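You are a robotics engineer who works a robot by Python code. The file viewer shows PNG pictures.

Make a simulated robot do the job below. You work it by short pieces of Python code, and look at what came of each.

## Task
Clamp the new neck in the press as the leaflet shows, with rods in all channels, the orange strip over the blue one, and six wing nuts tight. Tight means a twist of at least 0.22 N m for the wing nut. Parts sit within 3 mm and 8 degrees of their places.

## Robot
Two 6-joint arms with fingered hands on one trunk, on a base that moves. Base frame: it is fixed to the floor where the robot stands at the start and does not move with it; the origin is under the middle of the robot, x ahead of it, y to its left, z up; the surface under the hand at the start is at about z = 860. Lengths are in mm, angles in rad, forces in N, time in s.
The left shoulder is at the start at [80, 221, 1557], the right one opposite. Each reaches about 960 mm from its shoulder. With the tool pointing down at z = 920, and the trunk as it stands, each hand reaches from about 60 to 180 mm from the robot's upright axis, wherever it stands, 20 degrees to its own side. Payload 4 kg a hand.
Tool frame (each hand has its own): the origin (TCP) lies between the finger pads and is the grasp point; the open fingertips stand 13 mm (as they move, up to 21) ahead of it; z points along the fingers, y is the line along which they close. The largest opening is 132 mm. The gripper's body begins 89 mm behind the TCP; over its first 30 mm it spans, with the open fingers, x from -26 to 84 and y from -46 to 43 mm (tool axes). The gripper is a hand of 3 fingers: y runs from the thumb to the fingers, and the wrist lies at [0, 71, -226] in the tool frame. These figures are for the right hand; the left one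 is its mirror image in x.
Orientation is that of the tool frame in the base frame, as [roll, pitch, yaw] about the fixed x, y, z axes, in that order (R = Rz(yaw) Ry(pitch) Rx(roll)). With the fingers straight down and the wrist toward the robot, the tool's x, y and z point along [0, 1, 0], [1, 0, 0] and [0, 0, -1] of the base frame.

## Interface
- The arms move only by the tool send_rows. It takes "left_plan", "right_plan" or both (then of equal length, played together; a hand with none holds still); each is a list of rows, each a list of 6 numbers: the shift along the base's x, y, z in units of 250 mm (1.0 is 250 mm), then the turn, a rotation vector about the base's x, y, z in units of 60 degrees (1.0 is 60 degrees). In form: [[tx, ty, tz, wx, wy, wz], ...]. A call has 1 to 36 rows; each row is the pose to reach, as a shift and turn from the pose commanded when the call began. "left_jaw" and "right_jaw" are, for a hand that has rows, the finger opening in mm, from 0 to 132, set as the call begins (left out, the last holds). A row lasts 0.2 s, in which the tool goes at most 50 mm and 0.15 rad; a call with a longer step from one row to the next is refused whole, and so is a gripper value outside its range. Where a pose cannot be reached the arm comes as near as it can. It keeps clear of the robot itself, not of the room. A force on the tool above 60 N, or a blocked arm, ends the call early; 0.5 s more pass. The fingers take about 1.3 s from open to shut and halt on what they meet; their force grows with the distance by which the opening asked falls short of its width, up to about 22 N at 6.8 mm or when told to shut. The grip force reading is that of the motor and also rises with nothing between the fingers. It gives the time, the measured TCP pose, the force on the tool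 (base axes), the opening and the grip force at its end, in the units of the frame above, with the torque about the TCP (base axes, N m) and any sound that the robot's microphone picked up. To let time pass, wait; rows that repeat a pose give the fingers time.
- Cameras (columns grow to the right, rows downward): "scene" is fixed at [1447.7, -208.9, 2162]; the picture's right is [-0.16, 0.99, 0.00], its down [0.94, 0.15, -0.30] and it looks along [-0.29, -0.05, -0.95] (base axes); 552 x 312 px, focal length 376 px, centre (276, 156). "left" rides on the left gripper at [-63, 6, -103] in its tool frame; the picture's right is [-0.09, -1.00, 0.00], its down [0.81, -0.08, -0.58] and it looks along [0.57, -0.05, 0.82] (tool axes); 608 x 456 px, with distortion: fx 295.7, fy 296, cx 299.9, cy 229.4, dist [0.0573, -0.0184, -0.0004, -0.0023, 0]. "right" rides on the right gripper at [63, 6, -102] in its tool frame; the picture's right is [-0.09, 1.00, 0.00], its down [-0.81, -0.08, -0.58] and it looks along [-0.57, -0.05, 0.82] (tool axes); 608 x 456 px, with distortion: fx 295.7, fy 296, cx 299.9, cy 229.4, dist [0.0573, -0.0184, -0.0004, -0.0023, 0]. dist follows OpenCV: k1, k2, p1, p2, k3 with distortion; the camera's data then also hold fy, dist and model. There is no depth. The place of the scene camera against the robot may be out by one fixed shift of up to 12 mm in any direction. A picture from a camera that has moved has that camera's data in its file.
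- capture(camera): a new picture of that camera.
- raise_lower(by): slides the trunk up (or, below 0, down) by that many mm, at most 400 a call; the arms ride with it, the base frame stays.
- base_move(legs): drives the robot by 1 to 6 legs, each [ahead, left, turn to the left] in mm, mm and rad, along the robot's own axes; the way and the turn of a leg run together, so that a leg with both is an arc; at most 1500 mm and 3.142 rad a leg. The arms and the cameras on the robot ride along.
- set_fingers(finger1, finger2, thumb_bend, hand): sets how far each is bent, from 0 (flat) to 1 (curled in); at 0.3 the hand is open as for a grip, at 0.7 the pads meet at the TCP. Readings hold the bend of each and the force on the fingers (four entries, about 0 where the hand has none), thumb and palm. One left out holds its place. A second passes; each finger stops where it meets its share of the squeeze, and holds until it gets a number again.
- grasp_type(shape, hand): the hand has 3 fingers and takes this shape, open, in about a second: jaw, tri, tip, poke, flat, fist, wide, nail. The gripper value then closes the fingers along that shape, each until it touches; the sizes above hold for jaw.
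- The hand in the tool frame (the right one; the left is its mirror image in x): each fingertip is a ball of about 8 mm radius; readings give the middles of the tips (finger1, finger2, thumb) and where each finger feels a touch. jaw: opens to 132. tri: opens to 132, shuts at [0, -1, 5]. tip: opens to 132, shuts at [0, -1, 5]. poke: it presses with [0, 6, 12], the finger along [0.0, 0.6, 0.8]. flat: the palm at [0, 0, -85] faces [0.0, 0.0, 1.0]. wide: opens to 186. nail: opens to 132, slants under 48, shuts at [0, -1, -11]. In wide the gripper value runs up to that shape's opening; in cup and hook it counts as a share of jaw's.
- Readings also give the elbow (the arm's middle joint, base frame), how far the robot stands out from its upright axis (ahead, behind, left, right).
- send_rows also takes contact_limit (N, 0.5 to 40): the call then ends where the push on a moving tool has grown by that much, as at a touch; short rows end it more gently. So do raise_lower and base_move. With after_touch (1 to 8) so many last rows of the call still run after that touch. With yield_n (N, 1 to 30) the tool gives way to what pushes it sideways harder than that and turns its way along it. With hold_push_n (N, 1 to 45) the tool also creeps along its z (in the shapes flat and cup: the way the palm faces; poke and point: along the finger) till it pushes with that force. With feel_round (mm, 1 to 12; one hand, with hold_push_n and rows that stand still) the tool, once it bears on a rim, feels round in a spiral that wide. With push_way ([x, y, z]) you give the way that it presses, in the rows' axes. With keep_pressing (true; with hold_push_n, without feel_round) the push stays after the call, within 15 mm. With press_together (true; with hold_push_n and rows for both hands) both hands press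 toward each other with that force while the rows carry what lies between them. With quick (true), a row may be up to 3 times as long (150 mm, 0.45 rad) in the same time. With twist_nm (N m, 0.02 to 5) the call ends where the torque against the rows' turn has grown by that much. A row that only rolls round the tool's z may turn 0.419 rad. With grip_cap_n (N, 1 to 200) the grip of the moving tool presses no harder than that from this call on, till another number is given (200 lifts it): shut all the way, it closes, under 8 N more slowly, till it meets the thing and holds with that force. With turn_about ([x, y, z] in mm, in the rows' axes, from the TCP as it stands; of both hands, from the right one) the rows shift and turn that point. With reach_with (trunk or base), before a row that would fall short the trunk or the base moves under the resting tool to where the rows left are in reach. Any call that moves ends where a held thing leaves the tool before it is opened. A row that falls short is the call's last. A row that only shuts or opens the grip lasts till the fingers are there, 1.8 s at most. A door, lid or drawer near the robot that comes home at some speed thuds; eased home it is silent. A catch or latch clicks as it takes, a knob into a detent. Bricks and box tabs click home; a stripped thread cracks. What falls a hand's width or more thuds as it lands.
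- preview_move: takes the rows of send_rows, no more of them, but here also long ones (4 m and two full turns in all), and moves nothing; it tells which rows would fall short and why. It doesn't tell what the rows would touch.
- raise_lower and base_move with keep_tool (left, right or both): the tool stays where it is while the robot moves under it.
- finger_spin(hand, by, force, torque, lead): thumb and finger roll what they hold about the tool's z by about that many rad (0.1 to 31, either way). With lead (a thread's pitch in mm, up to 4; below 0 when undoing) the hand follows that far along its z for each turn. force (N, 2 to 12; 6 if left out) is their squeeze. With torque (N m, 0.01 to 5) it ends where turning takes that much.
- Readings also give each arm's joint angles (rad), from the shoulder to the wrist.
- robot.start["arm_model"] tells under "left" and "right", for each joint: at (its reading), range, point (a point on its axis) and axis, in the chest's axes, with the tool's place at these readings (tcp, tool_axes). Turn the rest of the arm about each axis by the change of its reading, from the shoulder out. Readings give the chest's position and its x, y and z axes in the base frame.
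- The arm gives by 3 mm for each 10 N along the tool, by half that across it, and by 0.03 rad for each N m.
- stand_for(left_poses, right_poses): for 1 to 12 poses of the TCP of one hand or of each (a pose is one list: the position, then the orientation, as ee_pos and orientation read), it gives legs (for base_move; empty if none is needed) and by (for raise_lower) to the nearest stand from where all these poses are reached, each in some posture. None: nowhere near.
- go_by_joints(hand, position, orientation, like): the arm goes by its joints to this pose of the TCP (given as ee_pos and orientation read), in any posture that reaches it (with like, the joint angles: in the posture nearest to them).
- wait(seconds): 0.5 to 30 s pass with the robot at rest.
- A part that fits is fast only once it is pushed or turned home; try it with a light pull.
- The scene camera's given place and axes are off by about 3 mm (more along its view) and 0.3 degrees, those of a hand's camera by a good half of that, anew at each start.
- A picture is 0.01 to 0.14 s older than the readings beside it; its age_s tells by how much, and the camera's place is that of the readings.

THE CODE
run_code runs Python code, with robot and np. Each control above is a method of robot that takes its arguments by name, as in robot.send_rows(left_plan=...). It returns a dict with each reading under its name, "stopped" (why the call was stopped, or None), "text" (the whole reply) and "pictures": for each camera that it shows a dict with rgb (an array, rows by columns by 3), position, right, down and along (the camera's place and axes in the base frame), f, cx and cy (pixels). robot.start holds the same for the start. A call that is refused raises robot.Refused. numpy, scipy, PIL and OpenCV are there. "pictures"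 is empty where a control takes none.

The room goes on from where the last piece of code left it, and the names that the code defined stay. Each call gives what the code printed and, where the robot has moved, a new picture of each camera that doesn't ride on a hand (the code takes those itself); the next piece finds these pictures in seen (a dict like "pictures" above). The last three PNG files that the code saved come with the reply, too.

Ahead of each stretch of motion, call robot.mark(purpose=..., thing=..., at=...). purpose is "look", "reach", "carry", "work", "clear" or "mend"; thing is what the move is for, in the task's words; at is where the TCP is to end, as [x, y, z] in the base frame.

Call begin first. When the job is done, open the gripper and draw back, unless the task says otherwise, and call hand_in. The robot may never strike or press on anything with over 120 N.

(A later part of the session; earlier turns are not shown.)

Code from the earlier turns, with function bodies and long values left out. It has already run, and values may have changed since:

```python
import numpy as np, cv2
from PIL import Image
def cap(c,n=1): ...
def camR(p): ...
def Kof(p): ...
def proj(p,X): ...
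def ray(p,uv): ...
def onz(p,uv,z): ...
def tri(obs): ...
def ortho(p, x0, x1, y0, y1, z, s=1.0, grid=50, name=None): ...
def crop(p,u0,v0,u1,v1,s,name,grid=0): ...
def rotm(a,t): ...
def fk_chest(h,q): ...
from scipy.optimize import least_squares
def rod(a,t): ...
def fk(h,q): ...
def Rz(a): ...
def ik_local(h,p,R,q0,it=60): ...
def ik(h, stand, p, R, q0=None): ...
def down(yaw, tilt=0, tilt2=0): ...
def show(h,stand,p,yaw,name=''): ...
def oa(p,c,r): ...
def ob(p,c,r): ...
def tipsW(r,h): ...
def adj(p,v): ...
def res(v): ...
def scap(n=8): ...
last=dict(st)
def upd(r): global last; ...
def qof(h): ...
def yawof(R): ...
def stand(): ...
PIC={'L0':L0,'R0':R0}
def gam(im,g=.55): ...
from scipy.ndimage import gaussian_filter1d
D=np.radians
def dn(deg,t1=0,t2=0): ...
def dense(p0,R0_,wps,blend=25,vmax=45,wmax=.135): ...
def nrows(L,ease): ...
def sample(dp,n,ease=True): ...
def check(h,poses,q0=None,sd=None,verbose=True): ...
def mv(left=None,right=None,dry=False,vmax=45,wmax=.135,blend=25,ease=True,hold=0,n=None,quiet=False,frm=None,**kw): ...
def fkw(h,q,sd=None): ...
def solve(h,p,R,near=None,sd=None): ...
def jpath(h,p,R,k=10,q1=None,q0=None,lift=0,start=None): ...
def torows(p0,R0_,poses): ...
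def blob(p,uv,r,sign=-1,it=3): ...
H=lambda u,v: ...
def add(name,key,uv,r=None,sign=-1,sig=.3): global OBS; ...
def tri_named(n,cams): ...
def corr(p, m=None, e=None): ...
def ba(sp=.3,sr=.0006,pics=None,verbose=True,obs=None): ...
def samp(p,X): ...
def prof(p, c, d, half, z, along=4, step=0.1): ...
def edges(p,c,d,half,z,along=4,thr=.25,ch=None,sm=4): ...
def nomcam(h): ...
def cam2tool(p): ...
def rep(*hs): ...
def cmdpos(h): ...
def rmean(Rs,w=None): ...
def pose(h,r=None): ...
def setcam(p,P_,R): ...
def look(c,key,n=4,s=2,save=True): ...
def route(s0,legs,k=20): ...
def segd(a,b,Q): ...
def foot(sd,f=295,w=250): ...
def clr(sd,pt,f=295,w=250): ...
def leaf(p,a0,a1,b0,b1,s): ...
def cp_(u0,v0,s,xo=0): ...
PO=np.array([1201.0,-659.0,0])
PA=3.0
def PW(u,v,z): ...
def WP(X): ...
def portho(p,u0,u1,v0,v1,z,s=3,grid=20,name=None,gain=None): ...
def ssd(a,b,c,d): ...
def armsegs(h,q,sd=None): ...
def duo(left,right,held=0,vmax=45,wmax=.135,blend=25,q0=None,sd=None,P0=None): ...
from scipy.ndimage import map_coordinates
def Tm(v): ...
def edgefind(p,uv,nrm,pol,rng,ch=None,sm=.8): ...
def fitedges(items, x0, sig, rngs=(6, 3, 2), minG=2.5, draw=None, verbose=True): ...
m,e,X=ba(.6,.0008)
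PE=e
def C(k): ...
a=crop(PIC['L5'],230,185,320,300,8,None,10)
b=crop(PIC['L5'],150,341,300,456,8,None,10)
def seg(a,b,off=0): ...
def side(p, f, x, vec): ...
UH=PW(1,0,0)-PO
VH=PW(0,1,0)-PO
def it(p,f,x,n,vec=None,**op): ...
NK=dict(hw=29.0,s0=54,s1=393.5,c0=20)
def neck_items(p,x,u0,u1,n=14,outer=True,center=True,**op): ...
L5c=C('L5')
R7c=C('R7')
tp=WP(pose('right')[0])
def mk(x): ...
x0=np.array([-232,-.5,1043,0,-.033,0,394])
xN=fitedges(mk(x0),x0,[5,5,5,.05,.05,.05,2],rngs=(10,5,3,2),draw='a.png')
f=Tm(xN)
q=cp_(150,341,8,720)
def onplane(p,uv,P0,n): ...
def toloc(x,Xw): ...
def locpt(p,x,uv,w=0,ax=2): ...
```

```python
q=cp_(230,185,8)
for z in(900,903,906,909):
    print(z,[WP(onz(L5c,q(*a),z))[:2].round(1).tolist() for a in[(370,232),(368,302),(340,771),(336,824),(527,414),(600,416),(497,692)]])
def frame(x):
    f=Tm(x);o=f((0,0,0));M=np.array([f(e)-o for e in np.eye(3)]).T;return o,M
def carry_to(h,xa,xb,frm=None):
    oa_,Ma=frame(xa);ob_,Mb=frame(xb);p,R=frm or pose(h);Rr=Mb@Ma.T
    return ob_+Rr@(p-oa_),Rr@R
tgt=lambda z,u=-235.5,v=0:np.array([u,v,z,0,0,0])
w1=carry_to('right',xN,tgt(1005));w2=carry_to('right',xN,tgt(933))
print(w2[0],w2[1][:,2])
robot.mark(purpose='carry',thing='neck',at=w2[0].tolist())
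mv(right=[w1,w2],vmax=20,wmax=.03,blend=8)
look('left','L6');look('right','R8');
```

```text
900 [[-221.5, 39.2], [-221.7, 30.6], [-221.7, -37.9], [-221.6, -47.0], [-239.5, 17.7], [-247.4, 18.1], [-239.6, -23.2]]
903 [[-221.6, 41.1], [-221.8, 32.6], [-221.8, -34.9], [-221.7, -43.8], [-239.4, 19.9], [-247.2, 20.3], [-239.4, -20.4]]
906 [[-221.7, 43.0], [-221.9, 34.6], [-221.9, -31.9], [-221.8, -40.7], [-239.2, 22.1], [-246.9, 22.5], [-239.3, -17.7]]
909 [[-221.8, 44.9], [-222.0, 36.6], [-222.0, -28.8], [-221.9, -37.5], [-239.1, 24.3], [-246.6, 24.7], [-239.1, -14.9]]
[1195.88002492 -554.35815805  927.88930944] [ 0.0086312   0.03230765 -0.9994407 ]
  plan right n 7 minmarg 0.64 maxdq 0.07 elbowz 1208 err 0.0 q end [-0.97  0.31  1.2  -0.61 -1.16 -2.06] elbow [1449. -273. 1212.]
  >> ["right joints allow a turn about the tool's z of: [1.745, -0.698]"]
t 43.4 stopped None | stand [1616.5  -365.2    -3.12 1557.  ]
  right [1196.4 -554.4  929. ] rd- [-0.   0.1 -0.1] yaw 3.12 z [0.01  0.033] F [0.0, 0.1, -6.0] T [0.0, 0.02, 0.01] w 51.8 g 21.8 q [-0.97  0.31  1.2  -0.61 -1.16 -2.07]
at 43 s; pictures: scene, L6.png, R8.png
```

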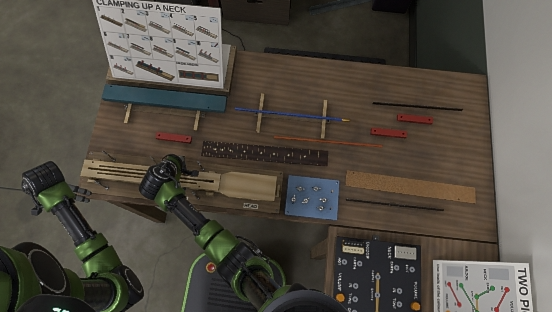

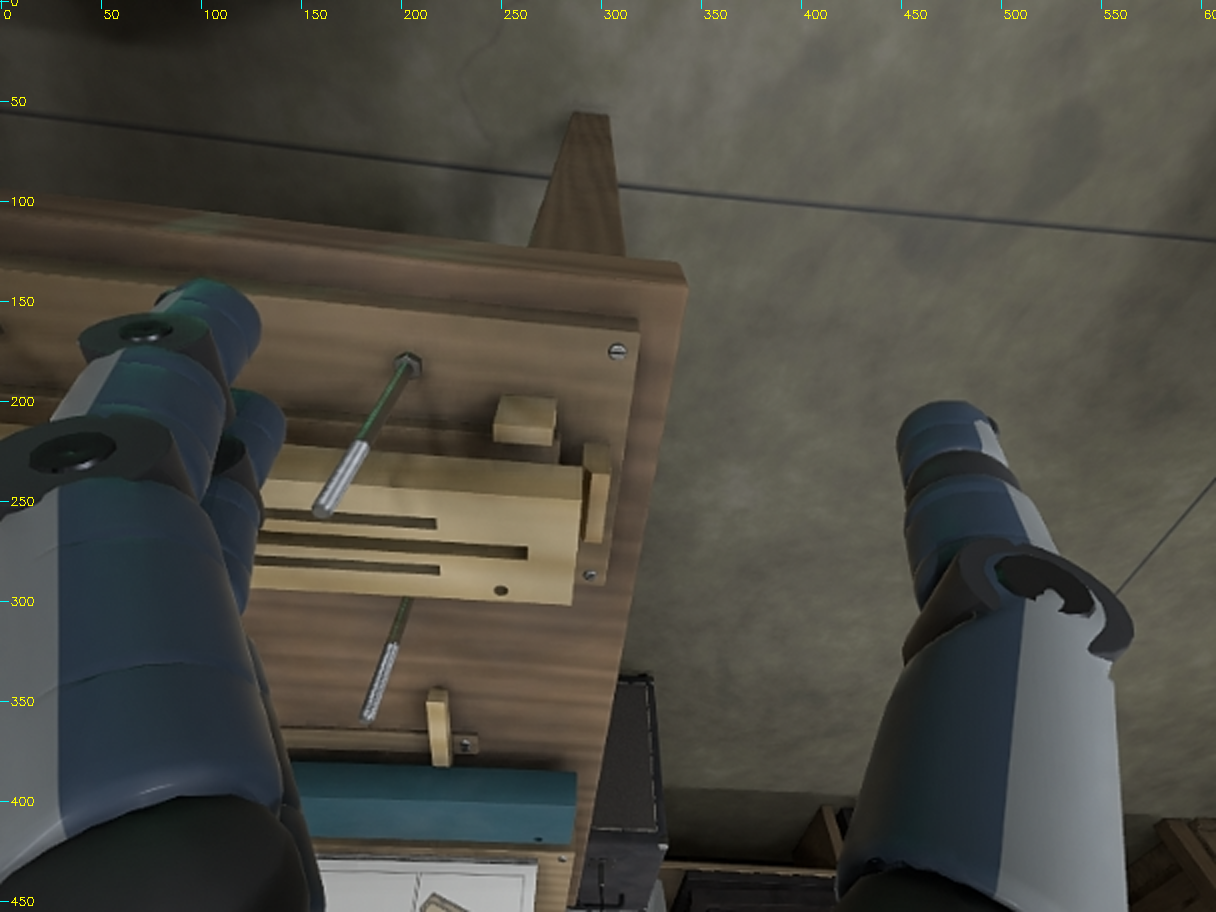

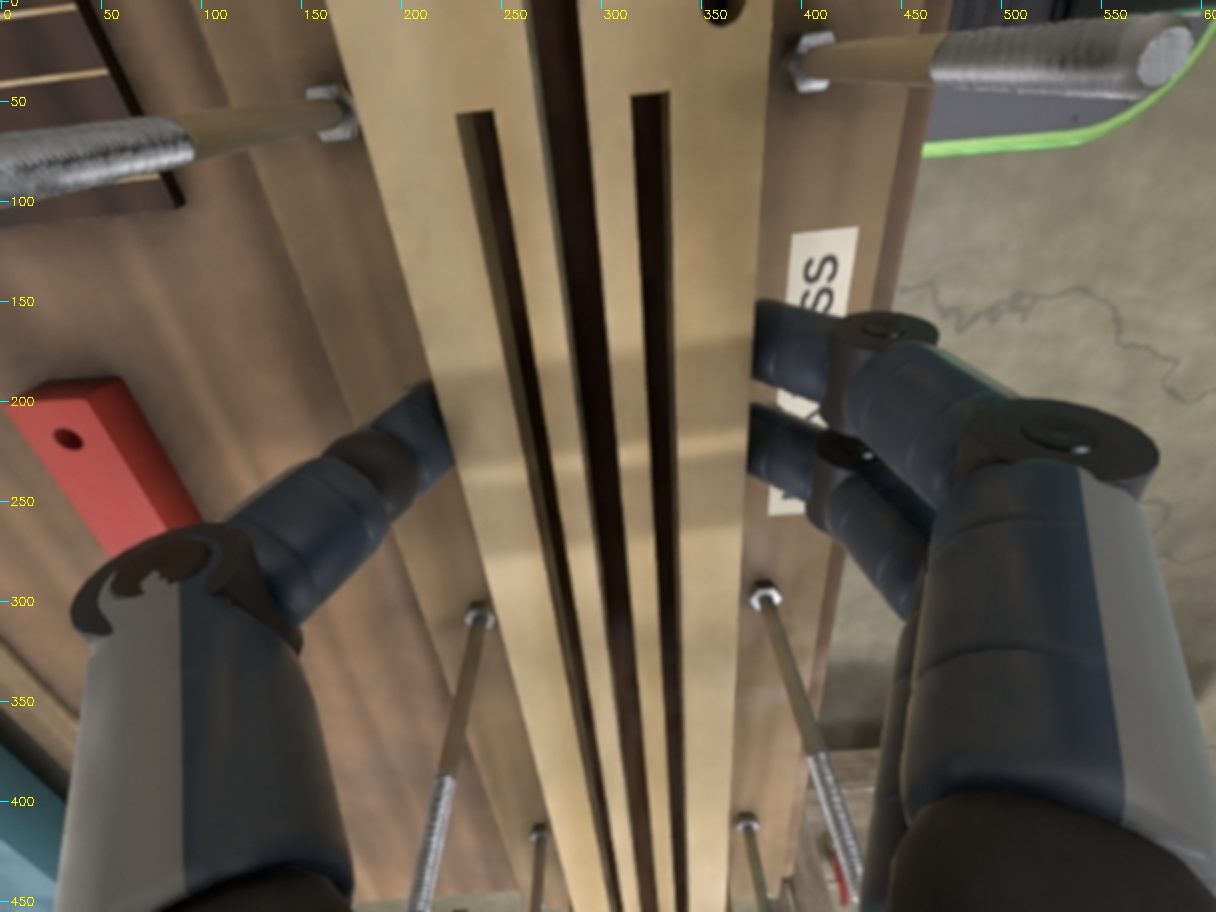

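```python
STUD={'Hb':(-160,-52),'Hf':(-160,52),'Mb':(0,-52),'Mf':(0,52),'Nb':(160,-52),'Nf':(160,52)}
def cyl(p,c,z0,z1,r,s,off=0):
    def f(x):
        A_,B_=Tm(x[off:off+6])([(c[0],c[1],z0),(c[0],c[1],z1)]);ax=(B_-A_)/np.linalg.norm(B_-A_)
        d=A_-p['position'];d-=ax*(d@ax);L=np.linalg.norm(d);d/=L;n=np.cross(ax,d)
        o=r*(s*n*np.sqrt(1-(r/L)**2)-d*r/L);return A_+o,B_+o
    return f
def recam(p,x,x0):
    # the model was seen at x but truly is at x0: move the camera to match
    oa_,Ma=frame(x);ob_,Mb=frame(x0);Rr=Mb@Ma.T;q=dict(p);q['position']=ob_+Rr@(p['position']-oa_)
    for k in('right','down','along'):q[k]=Rr@p[k]
    return q
def refine(p,pts,sp=.8,sr=.0015):
    # pts: (world point, pixel, sigma)
    Xs=np.array([a[0] for a in pts]);uv=np.array([a[1] for a in pts]);s=np.array([a[2] for a in pts])[:,None]
    sc=np.array([sp]*3+[sr]*3)
    f=least_squares(lambda z:np.r_[((proj(adj(p,z*sc),Xs)-uv)/s).ravel(),z],np.zeros(6),loss='soft_l1',f_scale=2)
    q=adj(p,f.x*sc);print('  refine',(f.x*sc)[:3].round(2),((f.x*sc)[3:]*1000).round(1),'res',(proj(q,Xs)-uv).round(1).tolist());return q
L6c=dict(L5c);L6c['rgb']=PIC['L6']['rgb'];L6c['rgbf']=PIC['L6']['rgbf']
R8c=C('R8')
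R8c=refine(R8c,[(PW(160,52,974.5),H(1165,56),1.5),(PW(0,52,881.3),H(765.5,597),.7),(PW(0,-52,881.3),H(479,617),.7),(PW(-160,52,881.3),H(747,823),.7),(PW(-160,-52,881.3),H(540,833),.7),(PW(160,52,881.3),H(814,61),1),(PW(160,-52,881.3),H(333,115),1.5),(X['b3b'],H(68,439),.7)])
def mk2(x,Rc,Lc):
    I=neck_items(Rc,x,110,390,20)
    I+=[it(Rc,seg((395,v-1.5,0),(395,v+1.5,0)),x,3,UH) for v in(12.5,-12.5)]
    mk_=lambda uv:uv[0]>190
    I+=neck_items(Lc,x,2,75,10,mask=mk_)+[it(Lc,seg((0,-25,0),(0,25,0)),x,8,UH),it(Lc,seg((19.5,-2,0),(19.5,2,0)),x,3,-UH)]
    return I
x0=np.array([-235.5,0,934,0,0,0])
xN=fitedges(mk2(x0,R8c,L6c),x0,[3,3,3,.02,.02,.02],rngs=(4,2,2),draw='a.png')
f=Tm(xN);print([WP(f(q)).round(1) for q in[(0,0,0),(341,0,0),(430,0,0),(660,0,0)]])
print('thickness',locpt(L6c,xN,H(580,466),29,1).round(1))
```

```text
refine [0.41 0.65 0.25] [-0.1 -0.2  0. ] res [[0.4, 0.4], [-0.6, -0.3], [0.7, -0.4], [-0.2, 0.2], [0.6, 0.8], [-0.2, 0.3], [-1.4, -1.5], [0.1, -0.3]]
  fit [-234.9825    1.3368  934.6965    0.0068   -0.0012   -0.0013] | res [(0, 19, -0.2), (1, 18, 0.2), (2, 19, 0.0), (3, 19, 0.0), (4, 18, 0.1), (5, 18, -0.1), (6, 19, 0.1), (7, 18, 0.0), (8, 3, -0.1), (9, 3, -0.2), (10, 10, 0.0), (11, 10, 0.1), (12, 10, 0.1), (13, 10, -0.3), (14, 10, 0.1), (15, 10, -0.2), (16, 10, 0.2), (17, 10, -0.3), (18, 8, 0.4), (19, 3, 0.5)]
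[array([-235. ,    1.3,  934.7]), array([106. ,   0.9, 934.3]), array([195. ,   0.8, 934.2]), array([425. ,   0.5, 933.9])]
thickness [  0.9  29.  -21.6]
at 43 s; pictures: none, as the robot has not moved
```

```python
w1=carry_to('right',xN,tgt(928,-235.2,0));w2=carry_to('right',xN,tgt(905,-235.2,0))
robot.mark(purpose='carry',thing='neck',at=(w2[0]+[0,0,3]).tolist())
mv(right=[w1,w2],vmax=5,wmax=.02,blend=2,contact_limit=8)
look('left','L7',save=False);look('right','R9',save=False)
def samecam(c,k): q=dict(c);q['rgb']=PIC[k]['rgb'];q['rgbf']=PIC[k]['rgbf'];return q
x0=np.array([-235.2,0,WP(pose('right')[0])[2]+5.3,0,0,0])
xN=fitedges(mk2(x0,C('R9'),samecam(L5c,'L7')),x0,[3,3,3,.02,.02,.02],rngs=(4,2,2),draw='a.png')
```

```text
plan right n 8 minmarg 0.85 maxdq 0.02 elbowz 1212 err 0.0 q end [-0.98  0.33  1.08 -0.65 -1.09 -2.  ] elbow [1445. -279. 1215.]
  >> ["right joints allow a turn about the tool's z of: [1.222, -0.698]", "stopped in row 8 (right hand): the force on the tool changed by as much as was asked; the commanded pose now lies on the row's line, as far along as the tool got"]
t 45.9 stopped stopped in row 8 (right hand): the force on the tool changed by as much as was asked; the commanded pose now lies on the row's line, as far along as the tool got | stand [1617.2  -364.9    -3.12 1556.3 ]
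  right [1196.  -554.5  903.4] rd- [-0.4  0.   0. ] yaw 3.10 z [0.003 0.033] F [-0.2, 2.7, -1.3] T [0.05, -0.05, 0.02] w 51.6 g 22.0 q [-0.97  0.33  1.1  -0.64 -1.09 -2.01]
  fit [-235.4993    0.2486  911.0328   -0.0002   -0.0066   -0.0007] | res [(0, 18, -0.3), (1, 18, 0.2), (2, 18, 0.0), (3, 18, -0.1), (4, 18, 0.2), (5, 18, -0.1), (6, 18, 0.1), (7, 18, 0.0), (8, 3, 0.0), (9, 3, -0.1), (10, 10, -0.0), (11, 8, 0.1), (12, 10, -0.0), (13, 10, -0.3), (14, 10, 0.1), (15, 10, -0.3), (16, 10, 0.1), (17, 10, -0.3), (18, 8, 0.0), (19, 3, 0.2)]
at 46 s; pictures: scene
```

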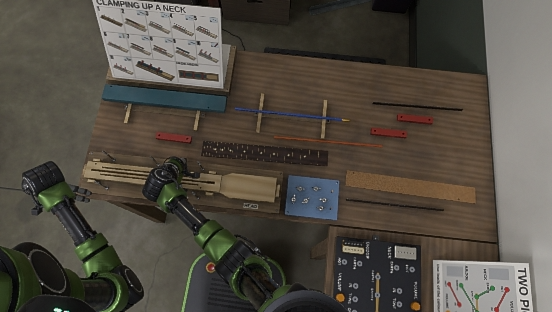

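```python
p,R=pose('right')
mv(right=[(p+UH*.7+[0,0,-2.5],rod(VH,0.003)@R)],n=2,hold=2)
look('left','L7',save=False);look('right','R9',save=False)
xN=fitedges(mk2(xN,C('R9'),samecam(L5c,'L7')),x0,[3,3,3,.02,.02,.02],rngs=(4,2,2))
crop(PIC['L7'],180,185,330,300,8,'a.png',10);
```

```text
plan right n 4 minmarg 0.89 maxdq 0.01 elbowz 1214 err 0.0 q end [-0.98  0.33  1.09 -0.64 -1.09 -2.  ] elbow [1446. -278. 1214.]
  >> ["right joints allow a turn about the tool's z of: [1.222, -0.698]"]
t 46.7 stopped None | stand [1619.4  -364.2    -3.12 1557.  ]
  right [1196.4 -554.2  903.3] rd- [-0.8 -0.2 -0.2] yaw 3.12 z [0.001 0.039] F [1.8, 1.3, 1.9] T [-0.01, -0.02, -0.01] w 51.6 g 21.6 q [-0.98  0.34  1.09 -0.65 -1.09 -2.  ]
  fit [-235.2395    0.7001  912.437     0.007    -0.0105   -0.001 ] | res [(0, 18, -0.5), (1, 18, 0.4), (2, 18, 0.0), (3, 18, -0.1), (4, 18, 0.2), (5, 18, -0.1), (6, 18, 0.2), (7, 18, 0.1), (8, 3, -0.1), (9, 3, -0.3), (10, 10, 0.0), (11, 8, 0.2), (12, 10, 0.0), (13, 10, -0.3), (14, 10, 0.0), (15, 10, -0.4), (16, 10, 0.2), (17, 10, -0.2), (18, 8, 0.5), (19, 3, 0.8)]
at 47 s; pictures: scene, a.png
```

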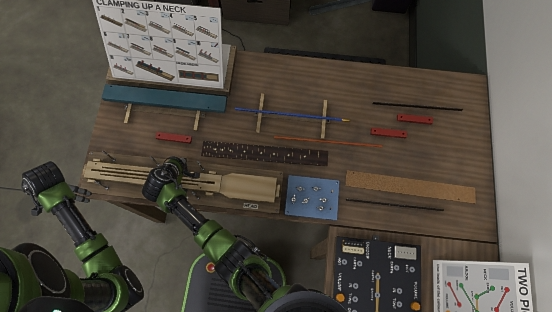

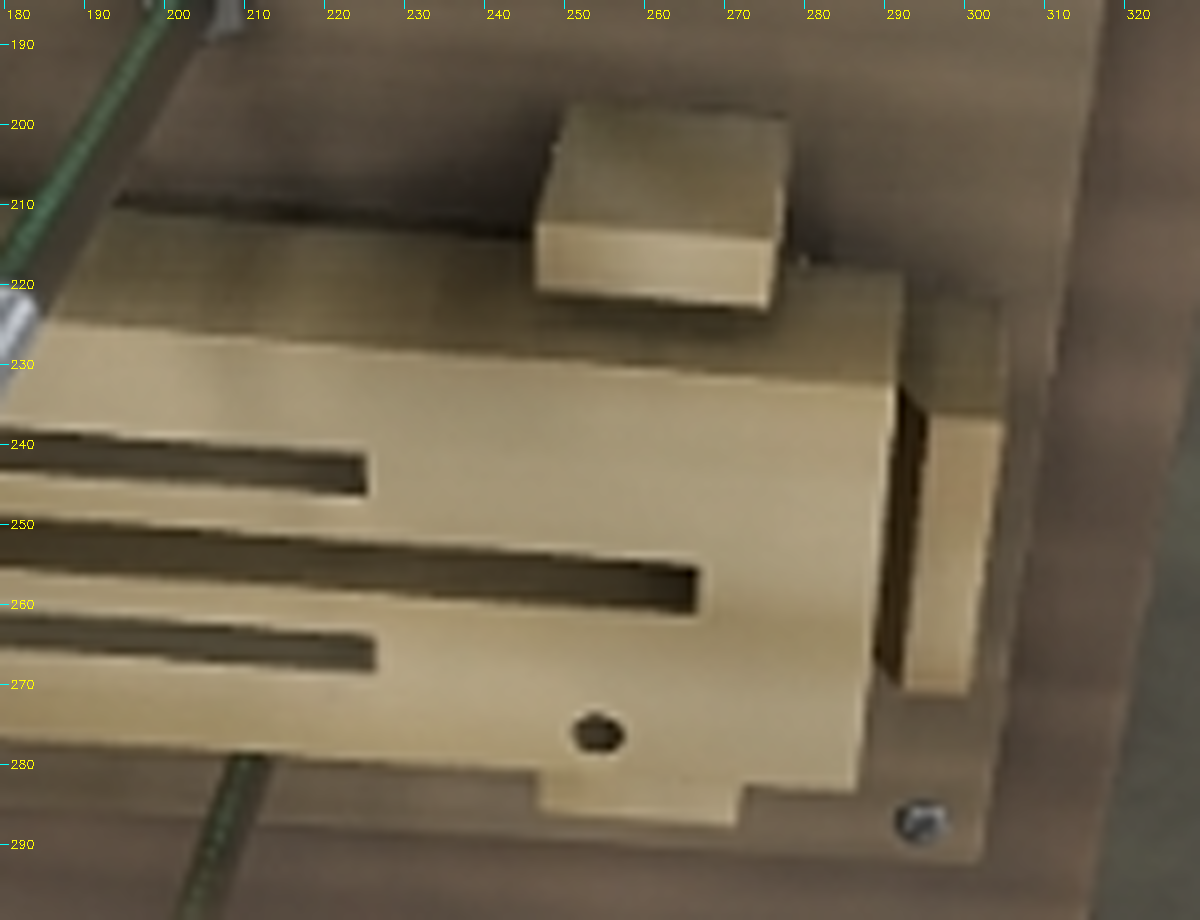

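```python
for sd in[(1600,-322,D(183),1470),(1600,-322,D(183),1440)]:
    print(sd)
    for nm,p,y in[('truss',(884,-225,878),2.7),('truss hi',(884,-225,1000),2.7),('place',PW(0,0,905),3),('place hi',PW(0,0,1000),3),('strip',(963,-75,853),4),('cB',(1162,180,858),3),('cork',(1082,232,853),1.5),('fret',(1044,-310,855),4.5)]:
        show('right',sd,p,D(y),nm)
    for z in(915,960):
        ql=solve('left',PW(-235,105,z),dn(93),sd=sd);print(ql.round(2))
        for zz in(905,1000):
            qr=solve('right',PW(0,0,zz),dn(3),sd=sd)
            print(min((round(ssd(a[1],a[2],b[1],b[2])-a[3]-b[3]),a[0],b[0]) for a in armsegs('left',ql,sd) for b in armsegs('right',qr,sd)))
```

```text
(1600, -322, np.float64(3.193952531149623), 1470)
truss right [ 884 -225  878] yaw 3 
     q [-0.15  0.55  0.94 -0.14 -0.8  -2.92] marg 0.08 elbow [1285. -152. 1170.]
truss hi right [ 884 -225 1000] yaw 3 
     q [-0.15  0.54  1.3  -0.11 -1.16 -2.97] marg 0.03 elbow [1287. -152. 1169.]
place right [1201. -659.  905.] yaw 3 
     q [-1.11  0.67  0.82 -0.66 -1.21 -1.88] marg 0.76 elbow [1405. -345. 1198.]
     q [-1.11  0.67  0.82  2.48  1.21  1.27] marg 0.38 elbow [1405. -345. 1198.]
place hi right [1201. -659. 1000.] yaw 3 
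     q [-1.11  0.65  1.13 -0.62 -1.45 -2.06] marg 0.56 elbow [1407. -341. 1193.]
     q [-1.11  0.65  1.13  2.52  1.45  1.09] marg 0.34 elbow [1407. -341. 1193.]
strip right [963 -75 853] yaw 4 
     q [ 0.13  0.26  1.3   0.12 -0.88  2.95] marg 0.05 elbow [1374.  -95. 1118.]
cB right [1162  180  858] yaw 3 
     q [ 0.86  0.05  1.59  0.55 -1.2   2.19] marg 0.81 elbow [1470.  -65. 1097.]
     q [ 0.86  0.05  1.59 -2.59  1.2  -0.95] marg 0.27 elbow [1470.  -65. 1097.]
cork right [1082  232  853] yaw 2 
     q [ 0.81  0.31  1.24  0.54 -1.08  2.21] marg 0.79 elbow [1399.   -1. 1124.]
     q [ 0.81  0.31  1.24 -2.6   1.08 -0.93] marg 0.26 elbow [1399.   -1. 1124.]
fret right [1044 -310  855] yaw 4 
     q [-0.42  0.16  1.45 -0.3  -0.97 -2.66] marg 0.34 elbow [1421. -150. 1106.]
     q [-0.42  0.16  1.44  2.84  0.97  0.48] marg 0.02 elbow [1421. -150. 1106.]
[ 0.84 -0.08  1.9  -0.46 -1.29 -2.41]
(25, 'fore', 'fore')
(52, 'fore', 'wr')
[ 0.84 -0.06  2.01 -0.45 -1.41 -2.47]
(28, 'fore', 'fore')
(40, 'fore', 'fore')
(1600, -322, np.float64(3.193952531149623), 1440)
truss right [ 884 -225  878] yaw 3 
     q [-0.15  0.53  1.05 -0.13 -0.9  -2.94] marg 0.07 elbow [1290. -151. 1136.]
truss hi right [ 884 -225 1000] yaw 3 
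     q [-0.15  0.56  1.36 -0.11 -1.23 -2.98] marg 0.02 elbow [1281. -153. 1143.]
place right [1201. -659.  905.] yaw 3 
     q [-1.11  0.65  0.94 -0.64 -1.29 -1.94] marg 0.71 elbow [1407. -341. 1163.]
     q [-1.11  0.65  0.94  2.5   1.29  1.2 ] marg 0.36 elbow [1407. -341. 1163.]
place hi right [1201. -659. 1000.] yaw 3 
     q [-1.11  0.66  1.19 -0.62 -1.51 -2.1 ] marg 0.50 elbow [1406. -344. 1167.]
     q [-1.11  0.66  1.19  2.53  1.51  1.04] marg 0.34 elbow [1406. -344. 1167.]
strip right [963 -75 853] yaw 4 
     q [ 0.13  0.26  1.4   0.11 -0.97  2.97] marg 0.03 elbow [1377.  -95. 1087.]
cB right [1162  180  858] yaw 3 
     q [ 0.86  0.05  1.68  0.54 -1.27  2.24] marg 0.73 elbow [1470.  -65. 1067.]
     q [ 0.86  0.05  1.68 -2.61  1.27 -0.9 ] marg 0.26 elbow [1470.  -65. 1067.]
cork right [1082  232  853] yaw 2 
     q [ 0.81  0.3   1.34  0.52 -1.16  2.26] marg 0.74 elbow [1401.   -3. 1093.]
     q [ 0.81  0.3   1.34 -2.62  1.16 -0.88] marg 0.24 elbow [1401.   -3. 1093.]
fret right [1044 -310  855] yaw 4 
     q [-0.42  0.16  1.54 -0.28 -1.05 -2.69] marg 0.31 elbow [1422. -149. 1076.]
     q [-0.42  0.16  1.54  2.86  1.05  0.45] marg 0.01 elbow [1421. -149. 1076.]
[ 0.84 -0.07  1.98 -0.45 -1.37 -2.45]
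(26, 'fore', 'fore')
(54, 'fore', 'wr')
[ 0.84 -0.03  2.08 -0.44 -1.49 -2.51]
(26, 'fore', 'fore')
(42, 'fore', 'wr')
at 47 s; pictures: none, as the robot has not moved
```

```python
p,R=pose('right')
robot.mark(purpose='clear',thing='neck',at=(p+[0,0,120]).tolist())
mv(right=[(p,R)],n=1,right_jaw=76,quiet=True)
p,R=pose('right');pl,Rl=pose('left')
S1=(1600,-322,D(183),1470);s0=stand()
def prebase(P_,R_,sd,s0=None):
    # pose now that will ride to (P_,R_) when the robot moves to stand sd
    s0=s0 or stand();Rr=Rz(s0[2]-sd[2]);return np.array([s0[0],s0[1],s0[3]])+Rr@(np.array(P_)-[sd[0],sd[1],sd[3]]),Rr@R_
def leg_to(sd,s0=None):
    s0=s0 or stand();t=(sd[2]-s0[2]+np.pi)%(2*np.pi)-np.pi
    d=Rz(s0[2]+t/2)[:2,:2].T@(np.array(sd[:2])-s0[:2]);k=1 if abs(t)<1e-6 else (t/2)/np.sin(t/2)
    return [float(d[0]*k),float(d[1]*k),float(t)]
OBSV=(PW(-255,105,965),dn(93))
robot.mark(purpose='reach',thing='blue rod',at=[905,-250,965])
mv(right=[(p+[0,0,110],R),(p+[-30,20,150],dn(3)),prebase((905,-255,965),dn(2.7),S1)],left=[prebase(*OBSV,S1)],blend=20)
print(leg_to(S1))
upd(robot.base_move(legs=[leg_to(S1)]));upd(robot.raise_lower(by=1470-stand()[3]))
upd(robot.grasp_type(shape='nail',hand='right'))
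rep('left','right');print(last['right_fingertips'],last['right_bend'])
look('left','L8');look('right','R10');
```

```text
>> ["right joints allow a turn about the tool's z of: [1.222, -0.698]"]
  plan left n 13 minmarg 0.50 maxdq 0.02 elbowz 1181 err 0.0 q end [ 0.88 -0.02  1.98 -0.43 -1.41 -2.5 ] elbow [1522. -612. 1182.]
  plan right n 13 minmarg 0.10 maxdq 0.15 elbowz 1209 err 0.0 q end [-0.22  0.49  1.29 -0.16 -1.1  -2.9 ] elbow [1329. -195. 1245.]
  >> ["left joints allow a turn about the tool's z of: [0.349, -1.047]", "right joints allow a turn about the tool's z of: [1.92, 0.0]"]
t 52.3 stopped None | stand [1617.   -365.     -3.12 1556.4 ]
  left [1319.2 -941.5 1053. ] rd- [-0.7  0.7  0.8] yaw 91.31 z [-0.004  0.002] F [-0.3, -0.2, 0.4] T [0.02, -0.02, -0.02] w 131.9 g 0.1 q [ 0.88 -0.02  1.99 -0.42 -1.41 -2.5 ]
  right [ 925.8 -276.9 1049.1] rd- [-0.9  1.  -0.2] yaw 0.78 z [-0.002 -0.006] F [-0.2, 0.2, 0.3] T [0.01, -0.02, 0.02] w 75.4 g 0.0 q [-0.22  0.48  1.29 -0.16 -1.09 -2.89]
[15.403555363543669, -43.599326306930905, 0.03095886454760688]
t 56.6 stopped None | stand [1599.2   -320.5     -3.089 1471.9  ]
  left [1319.9 -907.1  966. ] rd- [ 0.1  0.1 -0.6] yaw 93.03 z [-0. -0.] F [0.1, 0.7, 0.2] T [-0.03, 0.0, 0.0] w 131.9 g 0.0 q [ 0.88 -0.02  1.98 -0.43 -1.4  -2.5 ]
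  right [ 906.7 -254.7  962.6] rd- [-0.5 -0.2  0.6] yaw 2.56 z [-0.003 -0.005] F [0.0, 0.3, -0.2] T [-0.02, 0.01, 0.05] w 130.2 g 0.0 q [-0.22  0.48  1.29 -0.16 -1.09 -2.89]
[[12.4, 73.2, 5.7], [-12.5, 72.8, 5.2], [0.0, -74.9, 3.9]] [0.3, 0.3, 0.31]
at 57 s; pictures: scene, L8.png, R10.png
```

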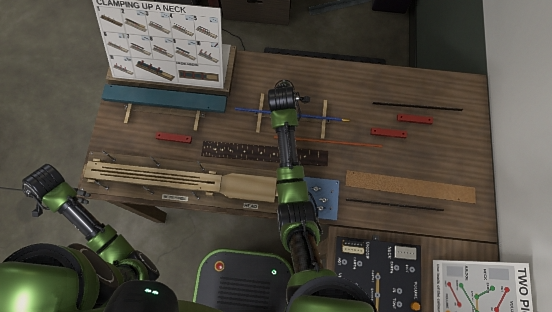

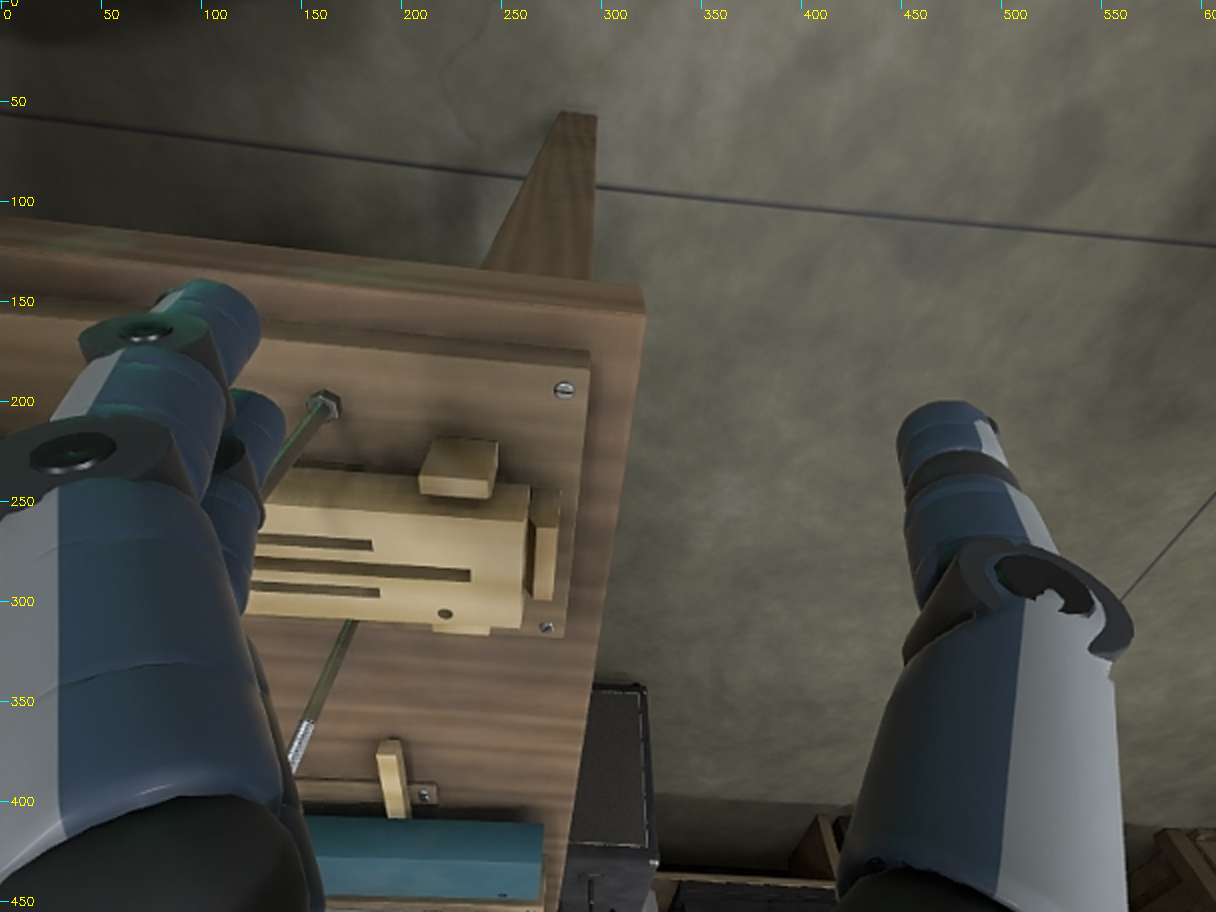

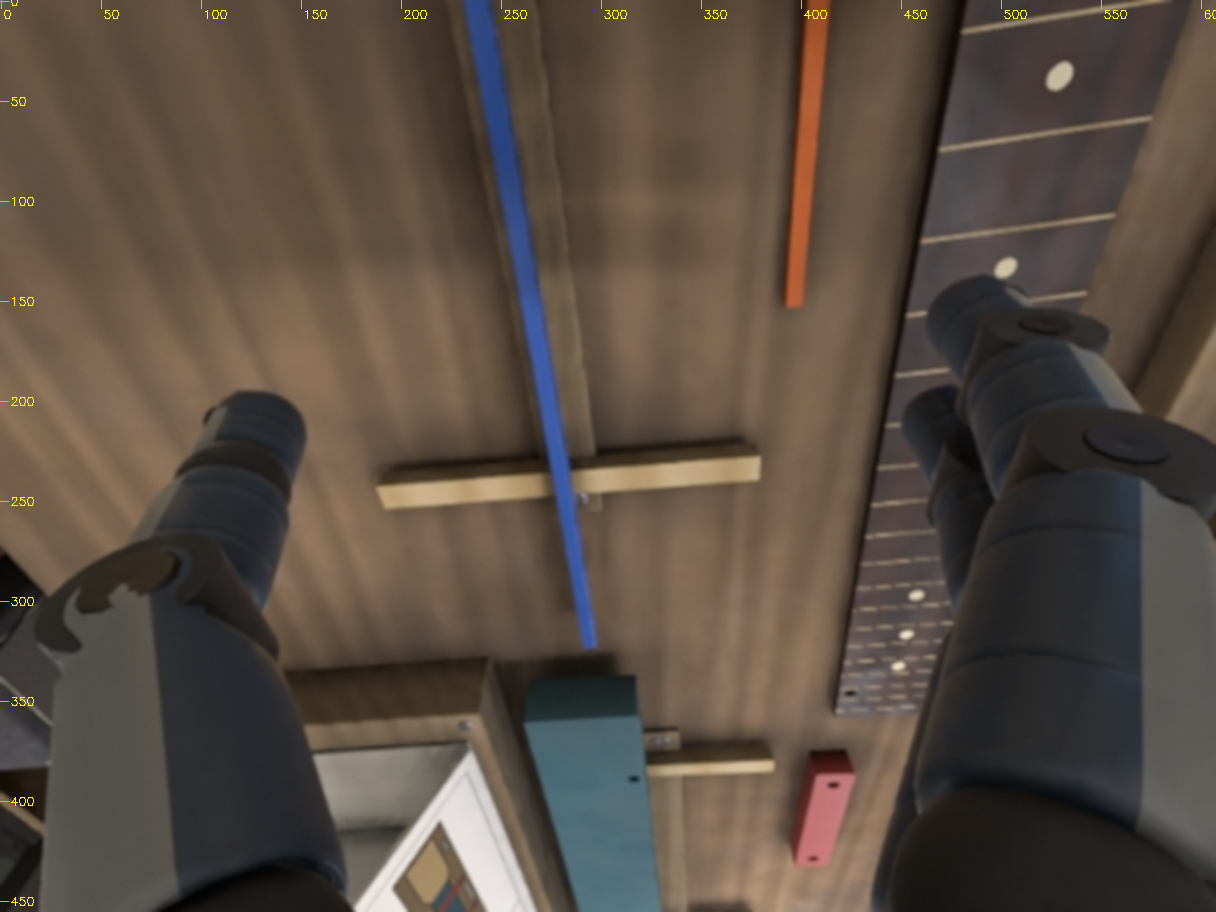

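```python
add('d2','R10',H(1060,76),8,1);add('d3','R10',H(1006,268),6,1);add('d6','R10',H(917,595),4,1);add('d7','R10',H(906,635),4,1);add('d8','R10',H(898,666),3.5,1);add('caulh','R10',H(634,779),3);add('b3b','R10',H(833,785),3.5);add('b3a','R10',H(813,859),2.5)
add('scrHf','L8',H(564,391),sig=.5);add('scrHb','L8',H(547,627),sig=.5);add('HfB','L8',H(325,405),sig=.8)
m,e,X=ba(.6,.0008,verbose=False);MNT=m;PE=e;print({k:(v*[1,1,1,1e3,1e3,1e3]).round(2) for k,v in m.items()},e['R10'].round(4))
def boxsil(p,dims,u0,u1,s,off=0):
    # silhouette long edge of a box (top face at w=0), on the side s (+1: +v); dims(x)->(L,w,h); u0,u1 fractions
    def f(x):
        L,w,hh=dims(x);T=Tm(x[off:off+6]);c=toloc(x[off:off+6],p['position'])
        k=max([(s*w/2,0),(s*w/2,-hh)],key=lambda a:s*np.arctan2(a[0]-c[1],c[2]-a[1]))
        return tuple(T([(u0*L,k[0],k[1]),(u1*L,k[0],k[1])]))
    return f
def boxend(p,dims,end,off=0,fr=.3):
    def f(x):
        L,w,hh=dims(x);T=Tm(x[off:off+6]);c=toloc(x[off:off+6],p['position']);u=L*end;s=1 if end else -1
        z=max([0,-hh],key=lambda a:s*np.arctan2(u-c[0],c[2]-a))
        return tuple(T([(u,-w*fr,z),(u,w*fr,z)]))
    return f
def box_items(p,x,dims,u0,u1,n,ch,sign=1,ends=(),off=0,**op):
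    I=[it(p,boxsil(p,dims,u0,u1,s,off),x,n,-s*sign*VH,ch=ch,**op) for s in(1,-1)]
    I+=[it(p,boxend(p,dims,e_,off),x,3,sign*UH*(-1 if e_ else 1),ch=ch,**op) for e_ in ends]
    return I
a=WP(tri([(C('R10'),H(590,647)),(C('L4'),H(479,254))])[0]);b=WP(tri([(C('L2'),H(298,293)),(C('L4'),H(333,548))])[0]);c=WP(tri([(C('L2'),H(306,266)),(C('L4'),H(329,561))])[0]);print(a,b,c)
x0=np.r_[a[0],a[1],884,0,0,(b[1]-a[1])/(b[0]-a[0]),b[0]-a[0],6,9];dm=lambda x:x[6:9];BL=(-1,0,1)
I=box_items(C('R10'),x0,dm,.02,.6,14,BL,ends=(0,))+box_items(C('R1'),x0,dm,.02,.7,14,BL,ends=(0,))+box_items(C('R0'),x0,dm,.3,.7,10,BL)+box_items(C('L4'),x0,dm,.02,.98,20,BL,ends=(0,1))+box_items(C('L2'),x0,dm,.75,.98,8,BL,ends=(1,))
xT=fitedges(I,x0,[5,5,5,.001,.003,.02,5,1,3],rngs=(5,3,2));print(Tm(xT)([(0,0,0),(xT[6],0,0)]))
a=WP(tri([(C('R10'),H(794,307)),(C('L4'),H(326,340))])[0]);b=WP(tri([(C('L2'),H(458,183)),(C('R2'),H(77,520))])[0]);print(a,b)
x0=np.r_[a[0],a[1],864,0,0,(b[1]-a[1])/(b[0]-a[0]),b[0]-a[0],6,4];OR=(1,-.5,-.5)
I=box_items(C('R10'),x0,dm,.02,.3,10,OR,ends=(0,))+box_items(C('R1'),x0,dm,.02,.3,10,OR,ends=(0,))+box_items(C('R0'),x0,dm,.02,.3,10,OR,ends=(0,))+box_items(C('L4'),x0,dm,.02,.4,10,OR,ends=(0,))+box_items(C('L2'),x0,dm,.02,.98,20,OR,ends=(0,1))+box_items(C('R2'),x0,dm,.85,.98,6,OR,ends=(1,))
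xS=fitedges(I,x0,[5,5,3,.001,.002,.02,5,1,2],rngs=(5,3,2));print(Tm(xS)([(0,0,0),(xS[6],0,0)]))
a=crop(PIC['L2'],135,120,175,180,12,None,10);b=crop(PIC['R2'],0,55,40,115,12,None,10);c=crop(PIC['L4'],150,240,190,300,12,None,10)
Image.fromarray(np.hstack([a,b,c])).save('a.png')
```

```text
{'left': array([ 0.79,  0.  , -1.27, -0.65,  2.45, -3.64]), 'right': array([-0.17,  0.5 ,  0.86, -1.28,  0.96, -2.2 ]), 'scene': array([ 5.47,  3.64, -4.95,  0.32, 10.46, -4.11])} [-0.2379 -0.3743  0.1925 -0.0002  0.0002 -0.0001]
[ 239.05271565 -296.63557831  880.75085384] [ 642.84675186 -295.07185394  882.94115261] [ 669.12466272 -297.22775809  880.48575465]
  fit [ 240.5909 -296.6331  882.3818   -0.0002    0.0004    0.0004  396.6978    5.8378    7.5224] | res [(0, 14, -0.0), (1, 14, 0.2), (2, 3, 0.0), (3, 14, -0.2), (4, 14, -0.2), (5, 3, 0.1), (6, 8, 0.0), (7, 8, -0.2), (8, 20, 0.3), (9, 20, -0.3), (10, 3, -0.1), (11, 3, -0.6), (12, 8, 0.0), (13, 8, 0.1), (14, 3, 0.2)]
[[ 892.18183915 -434.26336219  882.38182647]
 [ 871.59716391  -38.09999159  882.55980097]]
[ 397.40890679 -207.21811076  864.18462184] [ 796.82992078 -215.72199189  861.61946997]
  fit [ 396.9142 -207.4169  862.4552   -0.        0.0001   -0.0191  399.954     6.2951   -0.1598] | res [(0, 7, -0.2), (1, 7, 0.1), (2, 3, -0.1), (3, 10, -0.1), (4, 10, 0.0), (5, 3, -0.0), (6, 7, 0.1), (7, 7, -0.0), (8, 3, 0.2), (9, 10, 0.1), (10, 10, -0.1), (11, 3, 0.1), (12, 20, 0.2), (13, 20, -0.0), (14, 3, -0.1), (15, 3, 0.2), (16, 4, -0.1), (17, 5, 0.0), (18, 3, -0.2)]
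[[ 973.09443523 -273.48512238  862.45524104]
 [ 944.5417701   125.44841868  862.50639852]]
at 57 s; pictures: a.png
```

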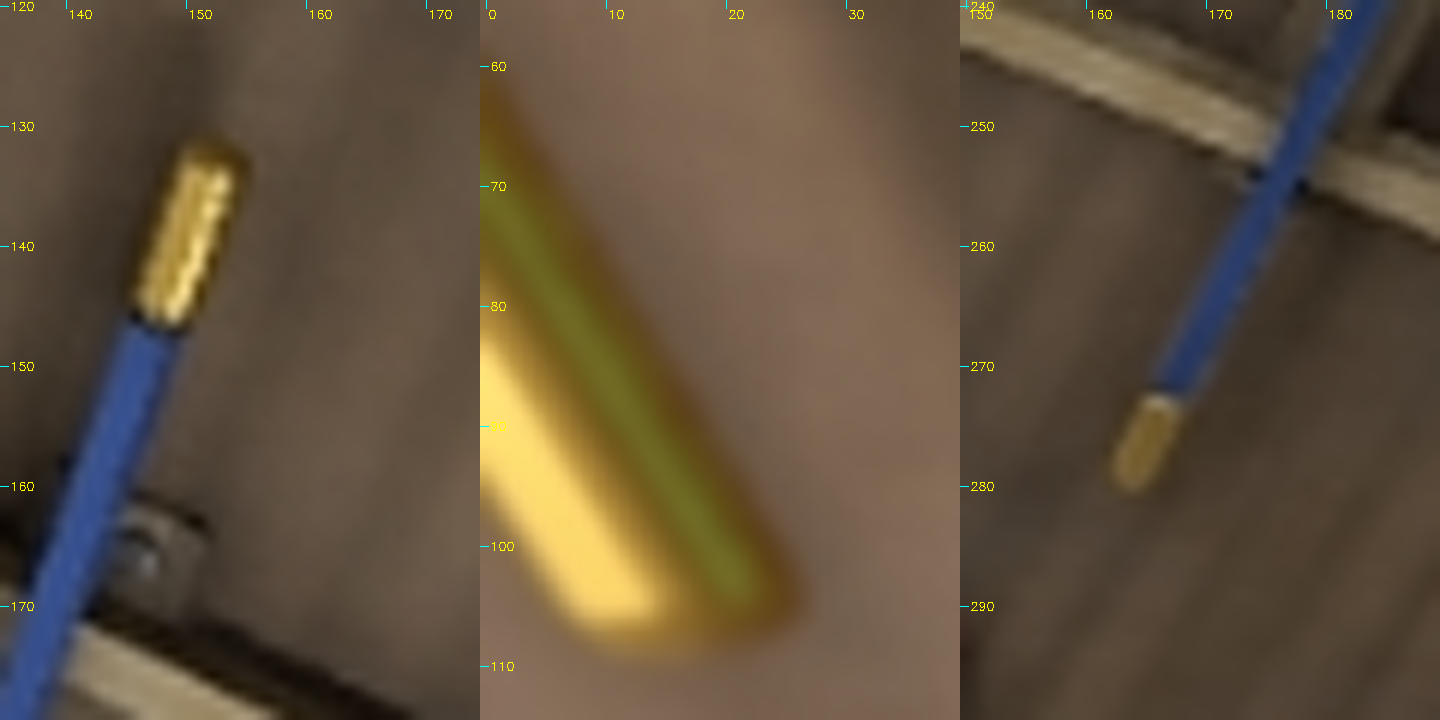

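```python
g=Tm(xT)((209,0,0));print(g)
robot.mark(purpose='reach',thing='blue rod',at=[g[0],g[1],895])
mv(right=[((g[0]+1,g[1],897),dn(3))],right_jaw=18,vmax=16)
print(last['right_fingertips'],last['right_bend'])
look('right','R11');
```

```text
[ 881.33681635 -225.54494736  882.47559222]
  plan right n 7 minmarg 0.07 maxdq 0.06 elbowz 1157 err 0.0 q end [-0.16  0.54  1.   -0.13 -0.85 -2.93] elbow [1286. -151. 1170.]
  >> ["right joints allow a turn about the tool's z of: [1.222, 0.0]"]
t 58.7 stopped None | stand [1599.    -320.4     -3.089 1471.9  ]
  right [ 881.8 -225.9  897.2] rd- [-0.2 -0.5  0.3] yaw 3.02 z [ 0.001 -0.004] F [0.4, 0.9, -0.8] T [0.0, 0.0, 0.01] w 19.9 g 6.4 q [-0.15  0.55  0.99 -0.13 -0.85 -2.94]
[[11.6, 18.0, -11.2], [-12.1, 17.9, -10.6], [-0.9, -16.7, -12.9]] [0.7, 0.69, 0.5]
at 59 s; pictures: scene, R11.png
```

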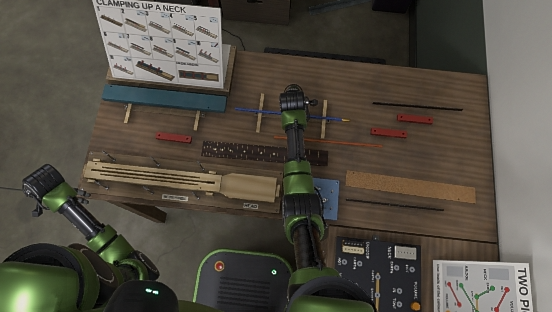

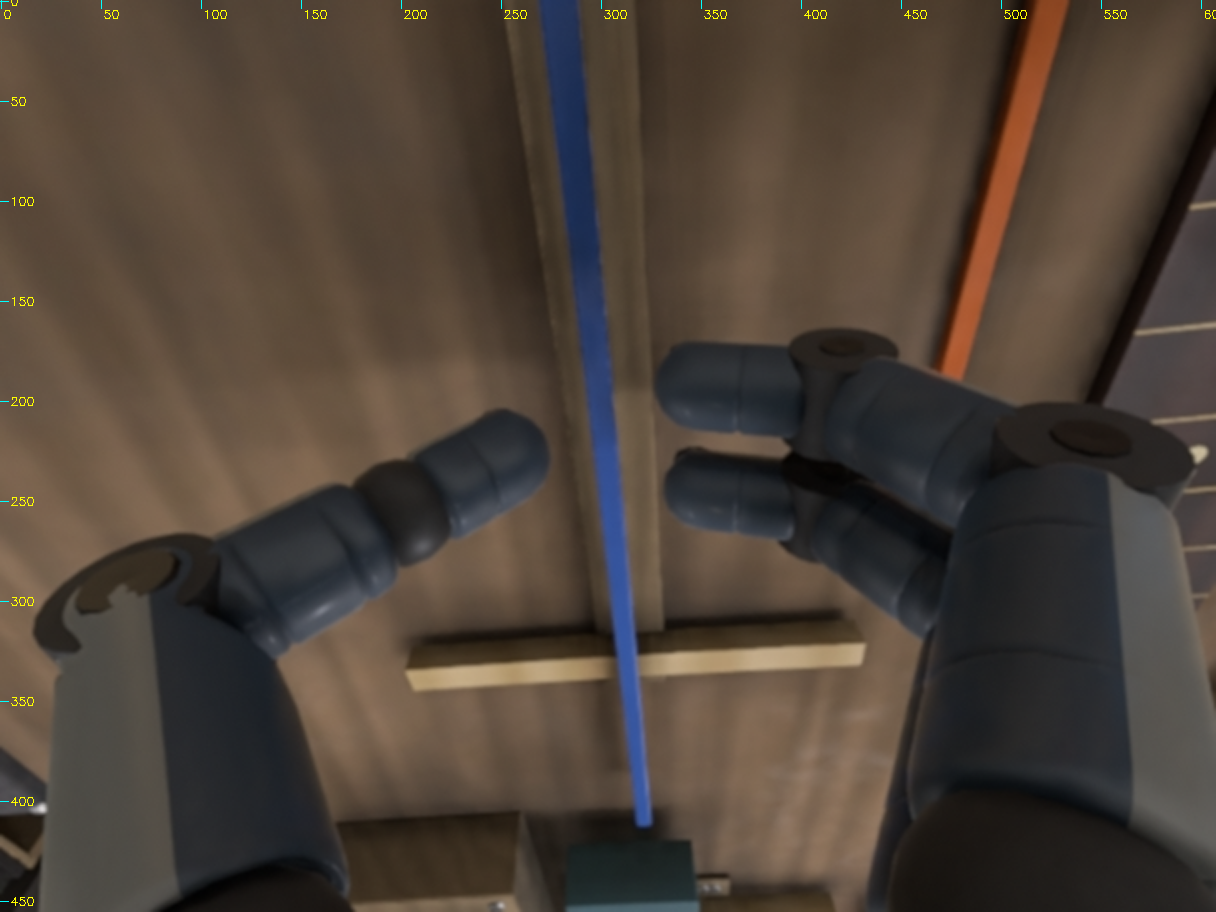

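```python
R11=C('R11');p,R=PIC['R11']['ee']
T=p+np.array(last['right_fingertips'])@R.T
im=crop(PIC['R11'],210,150,420,290,7,None,10)
for t in T:
    uv=proj(R11,t);r=8*296/np.linalg.norm(t-R11['position']);cv2.circle(im,(int((uv[0]-210+.5)*7),int((uv[1]-150+.5)*7)),int(r*7),(0,255,0),1)
Image.fromarray(im).save('a.png')
I=box_items(R11,xT,dm,.02,.68,24,BL,ends=(0,))
x1=fitedges(I,xT,[2,2,.5,.001,.001,.005,.01,.3,.01],rngs=(3,2));print(Tm(x1)((209,0,0)),R.T@(Tm(x1)((209,0,0))-p))
```

```text
fit [ 239.9614 -296.8317  882.4664   -0.0002    0.0004    0.0012  396.6978    5.8046    7.5224] | res [(0, 24, -0.0), (1, 24, 0.0), (2, 3, 0.0)]
[ 881.33593156 -226.1755754   882.55431785] [-0.18631713 -0.51844861 14.65124332]
at 59 s; pictures: a.png
```

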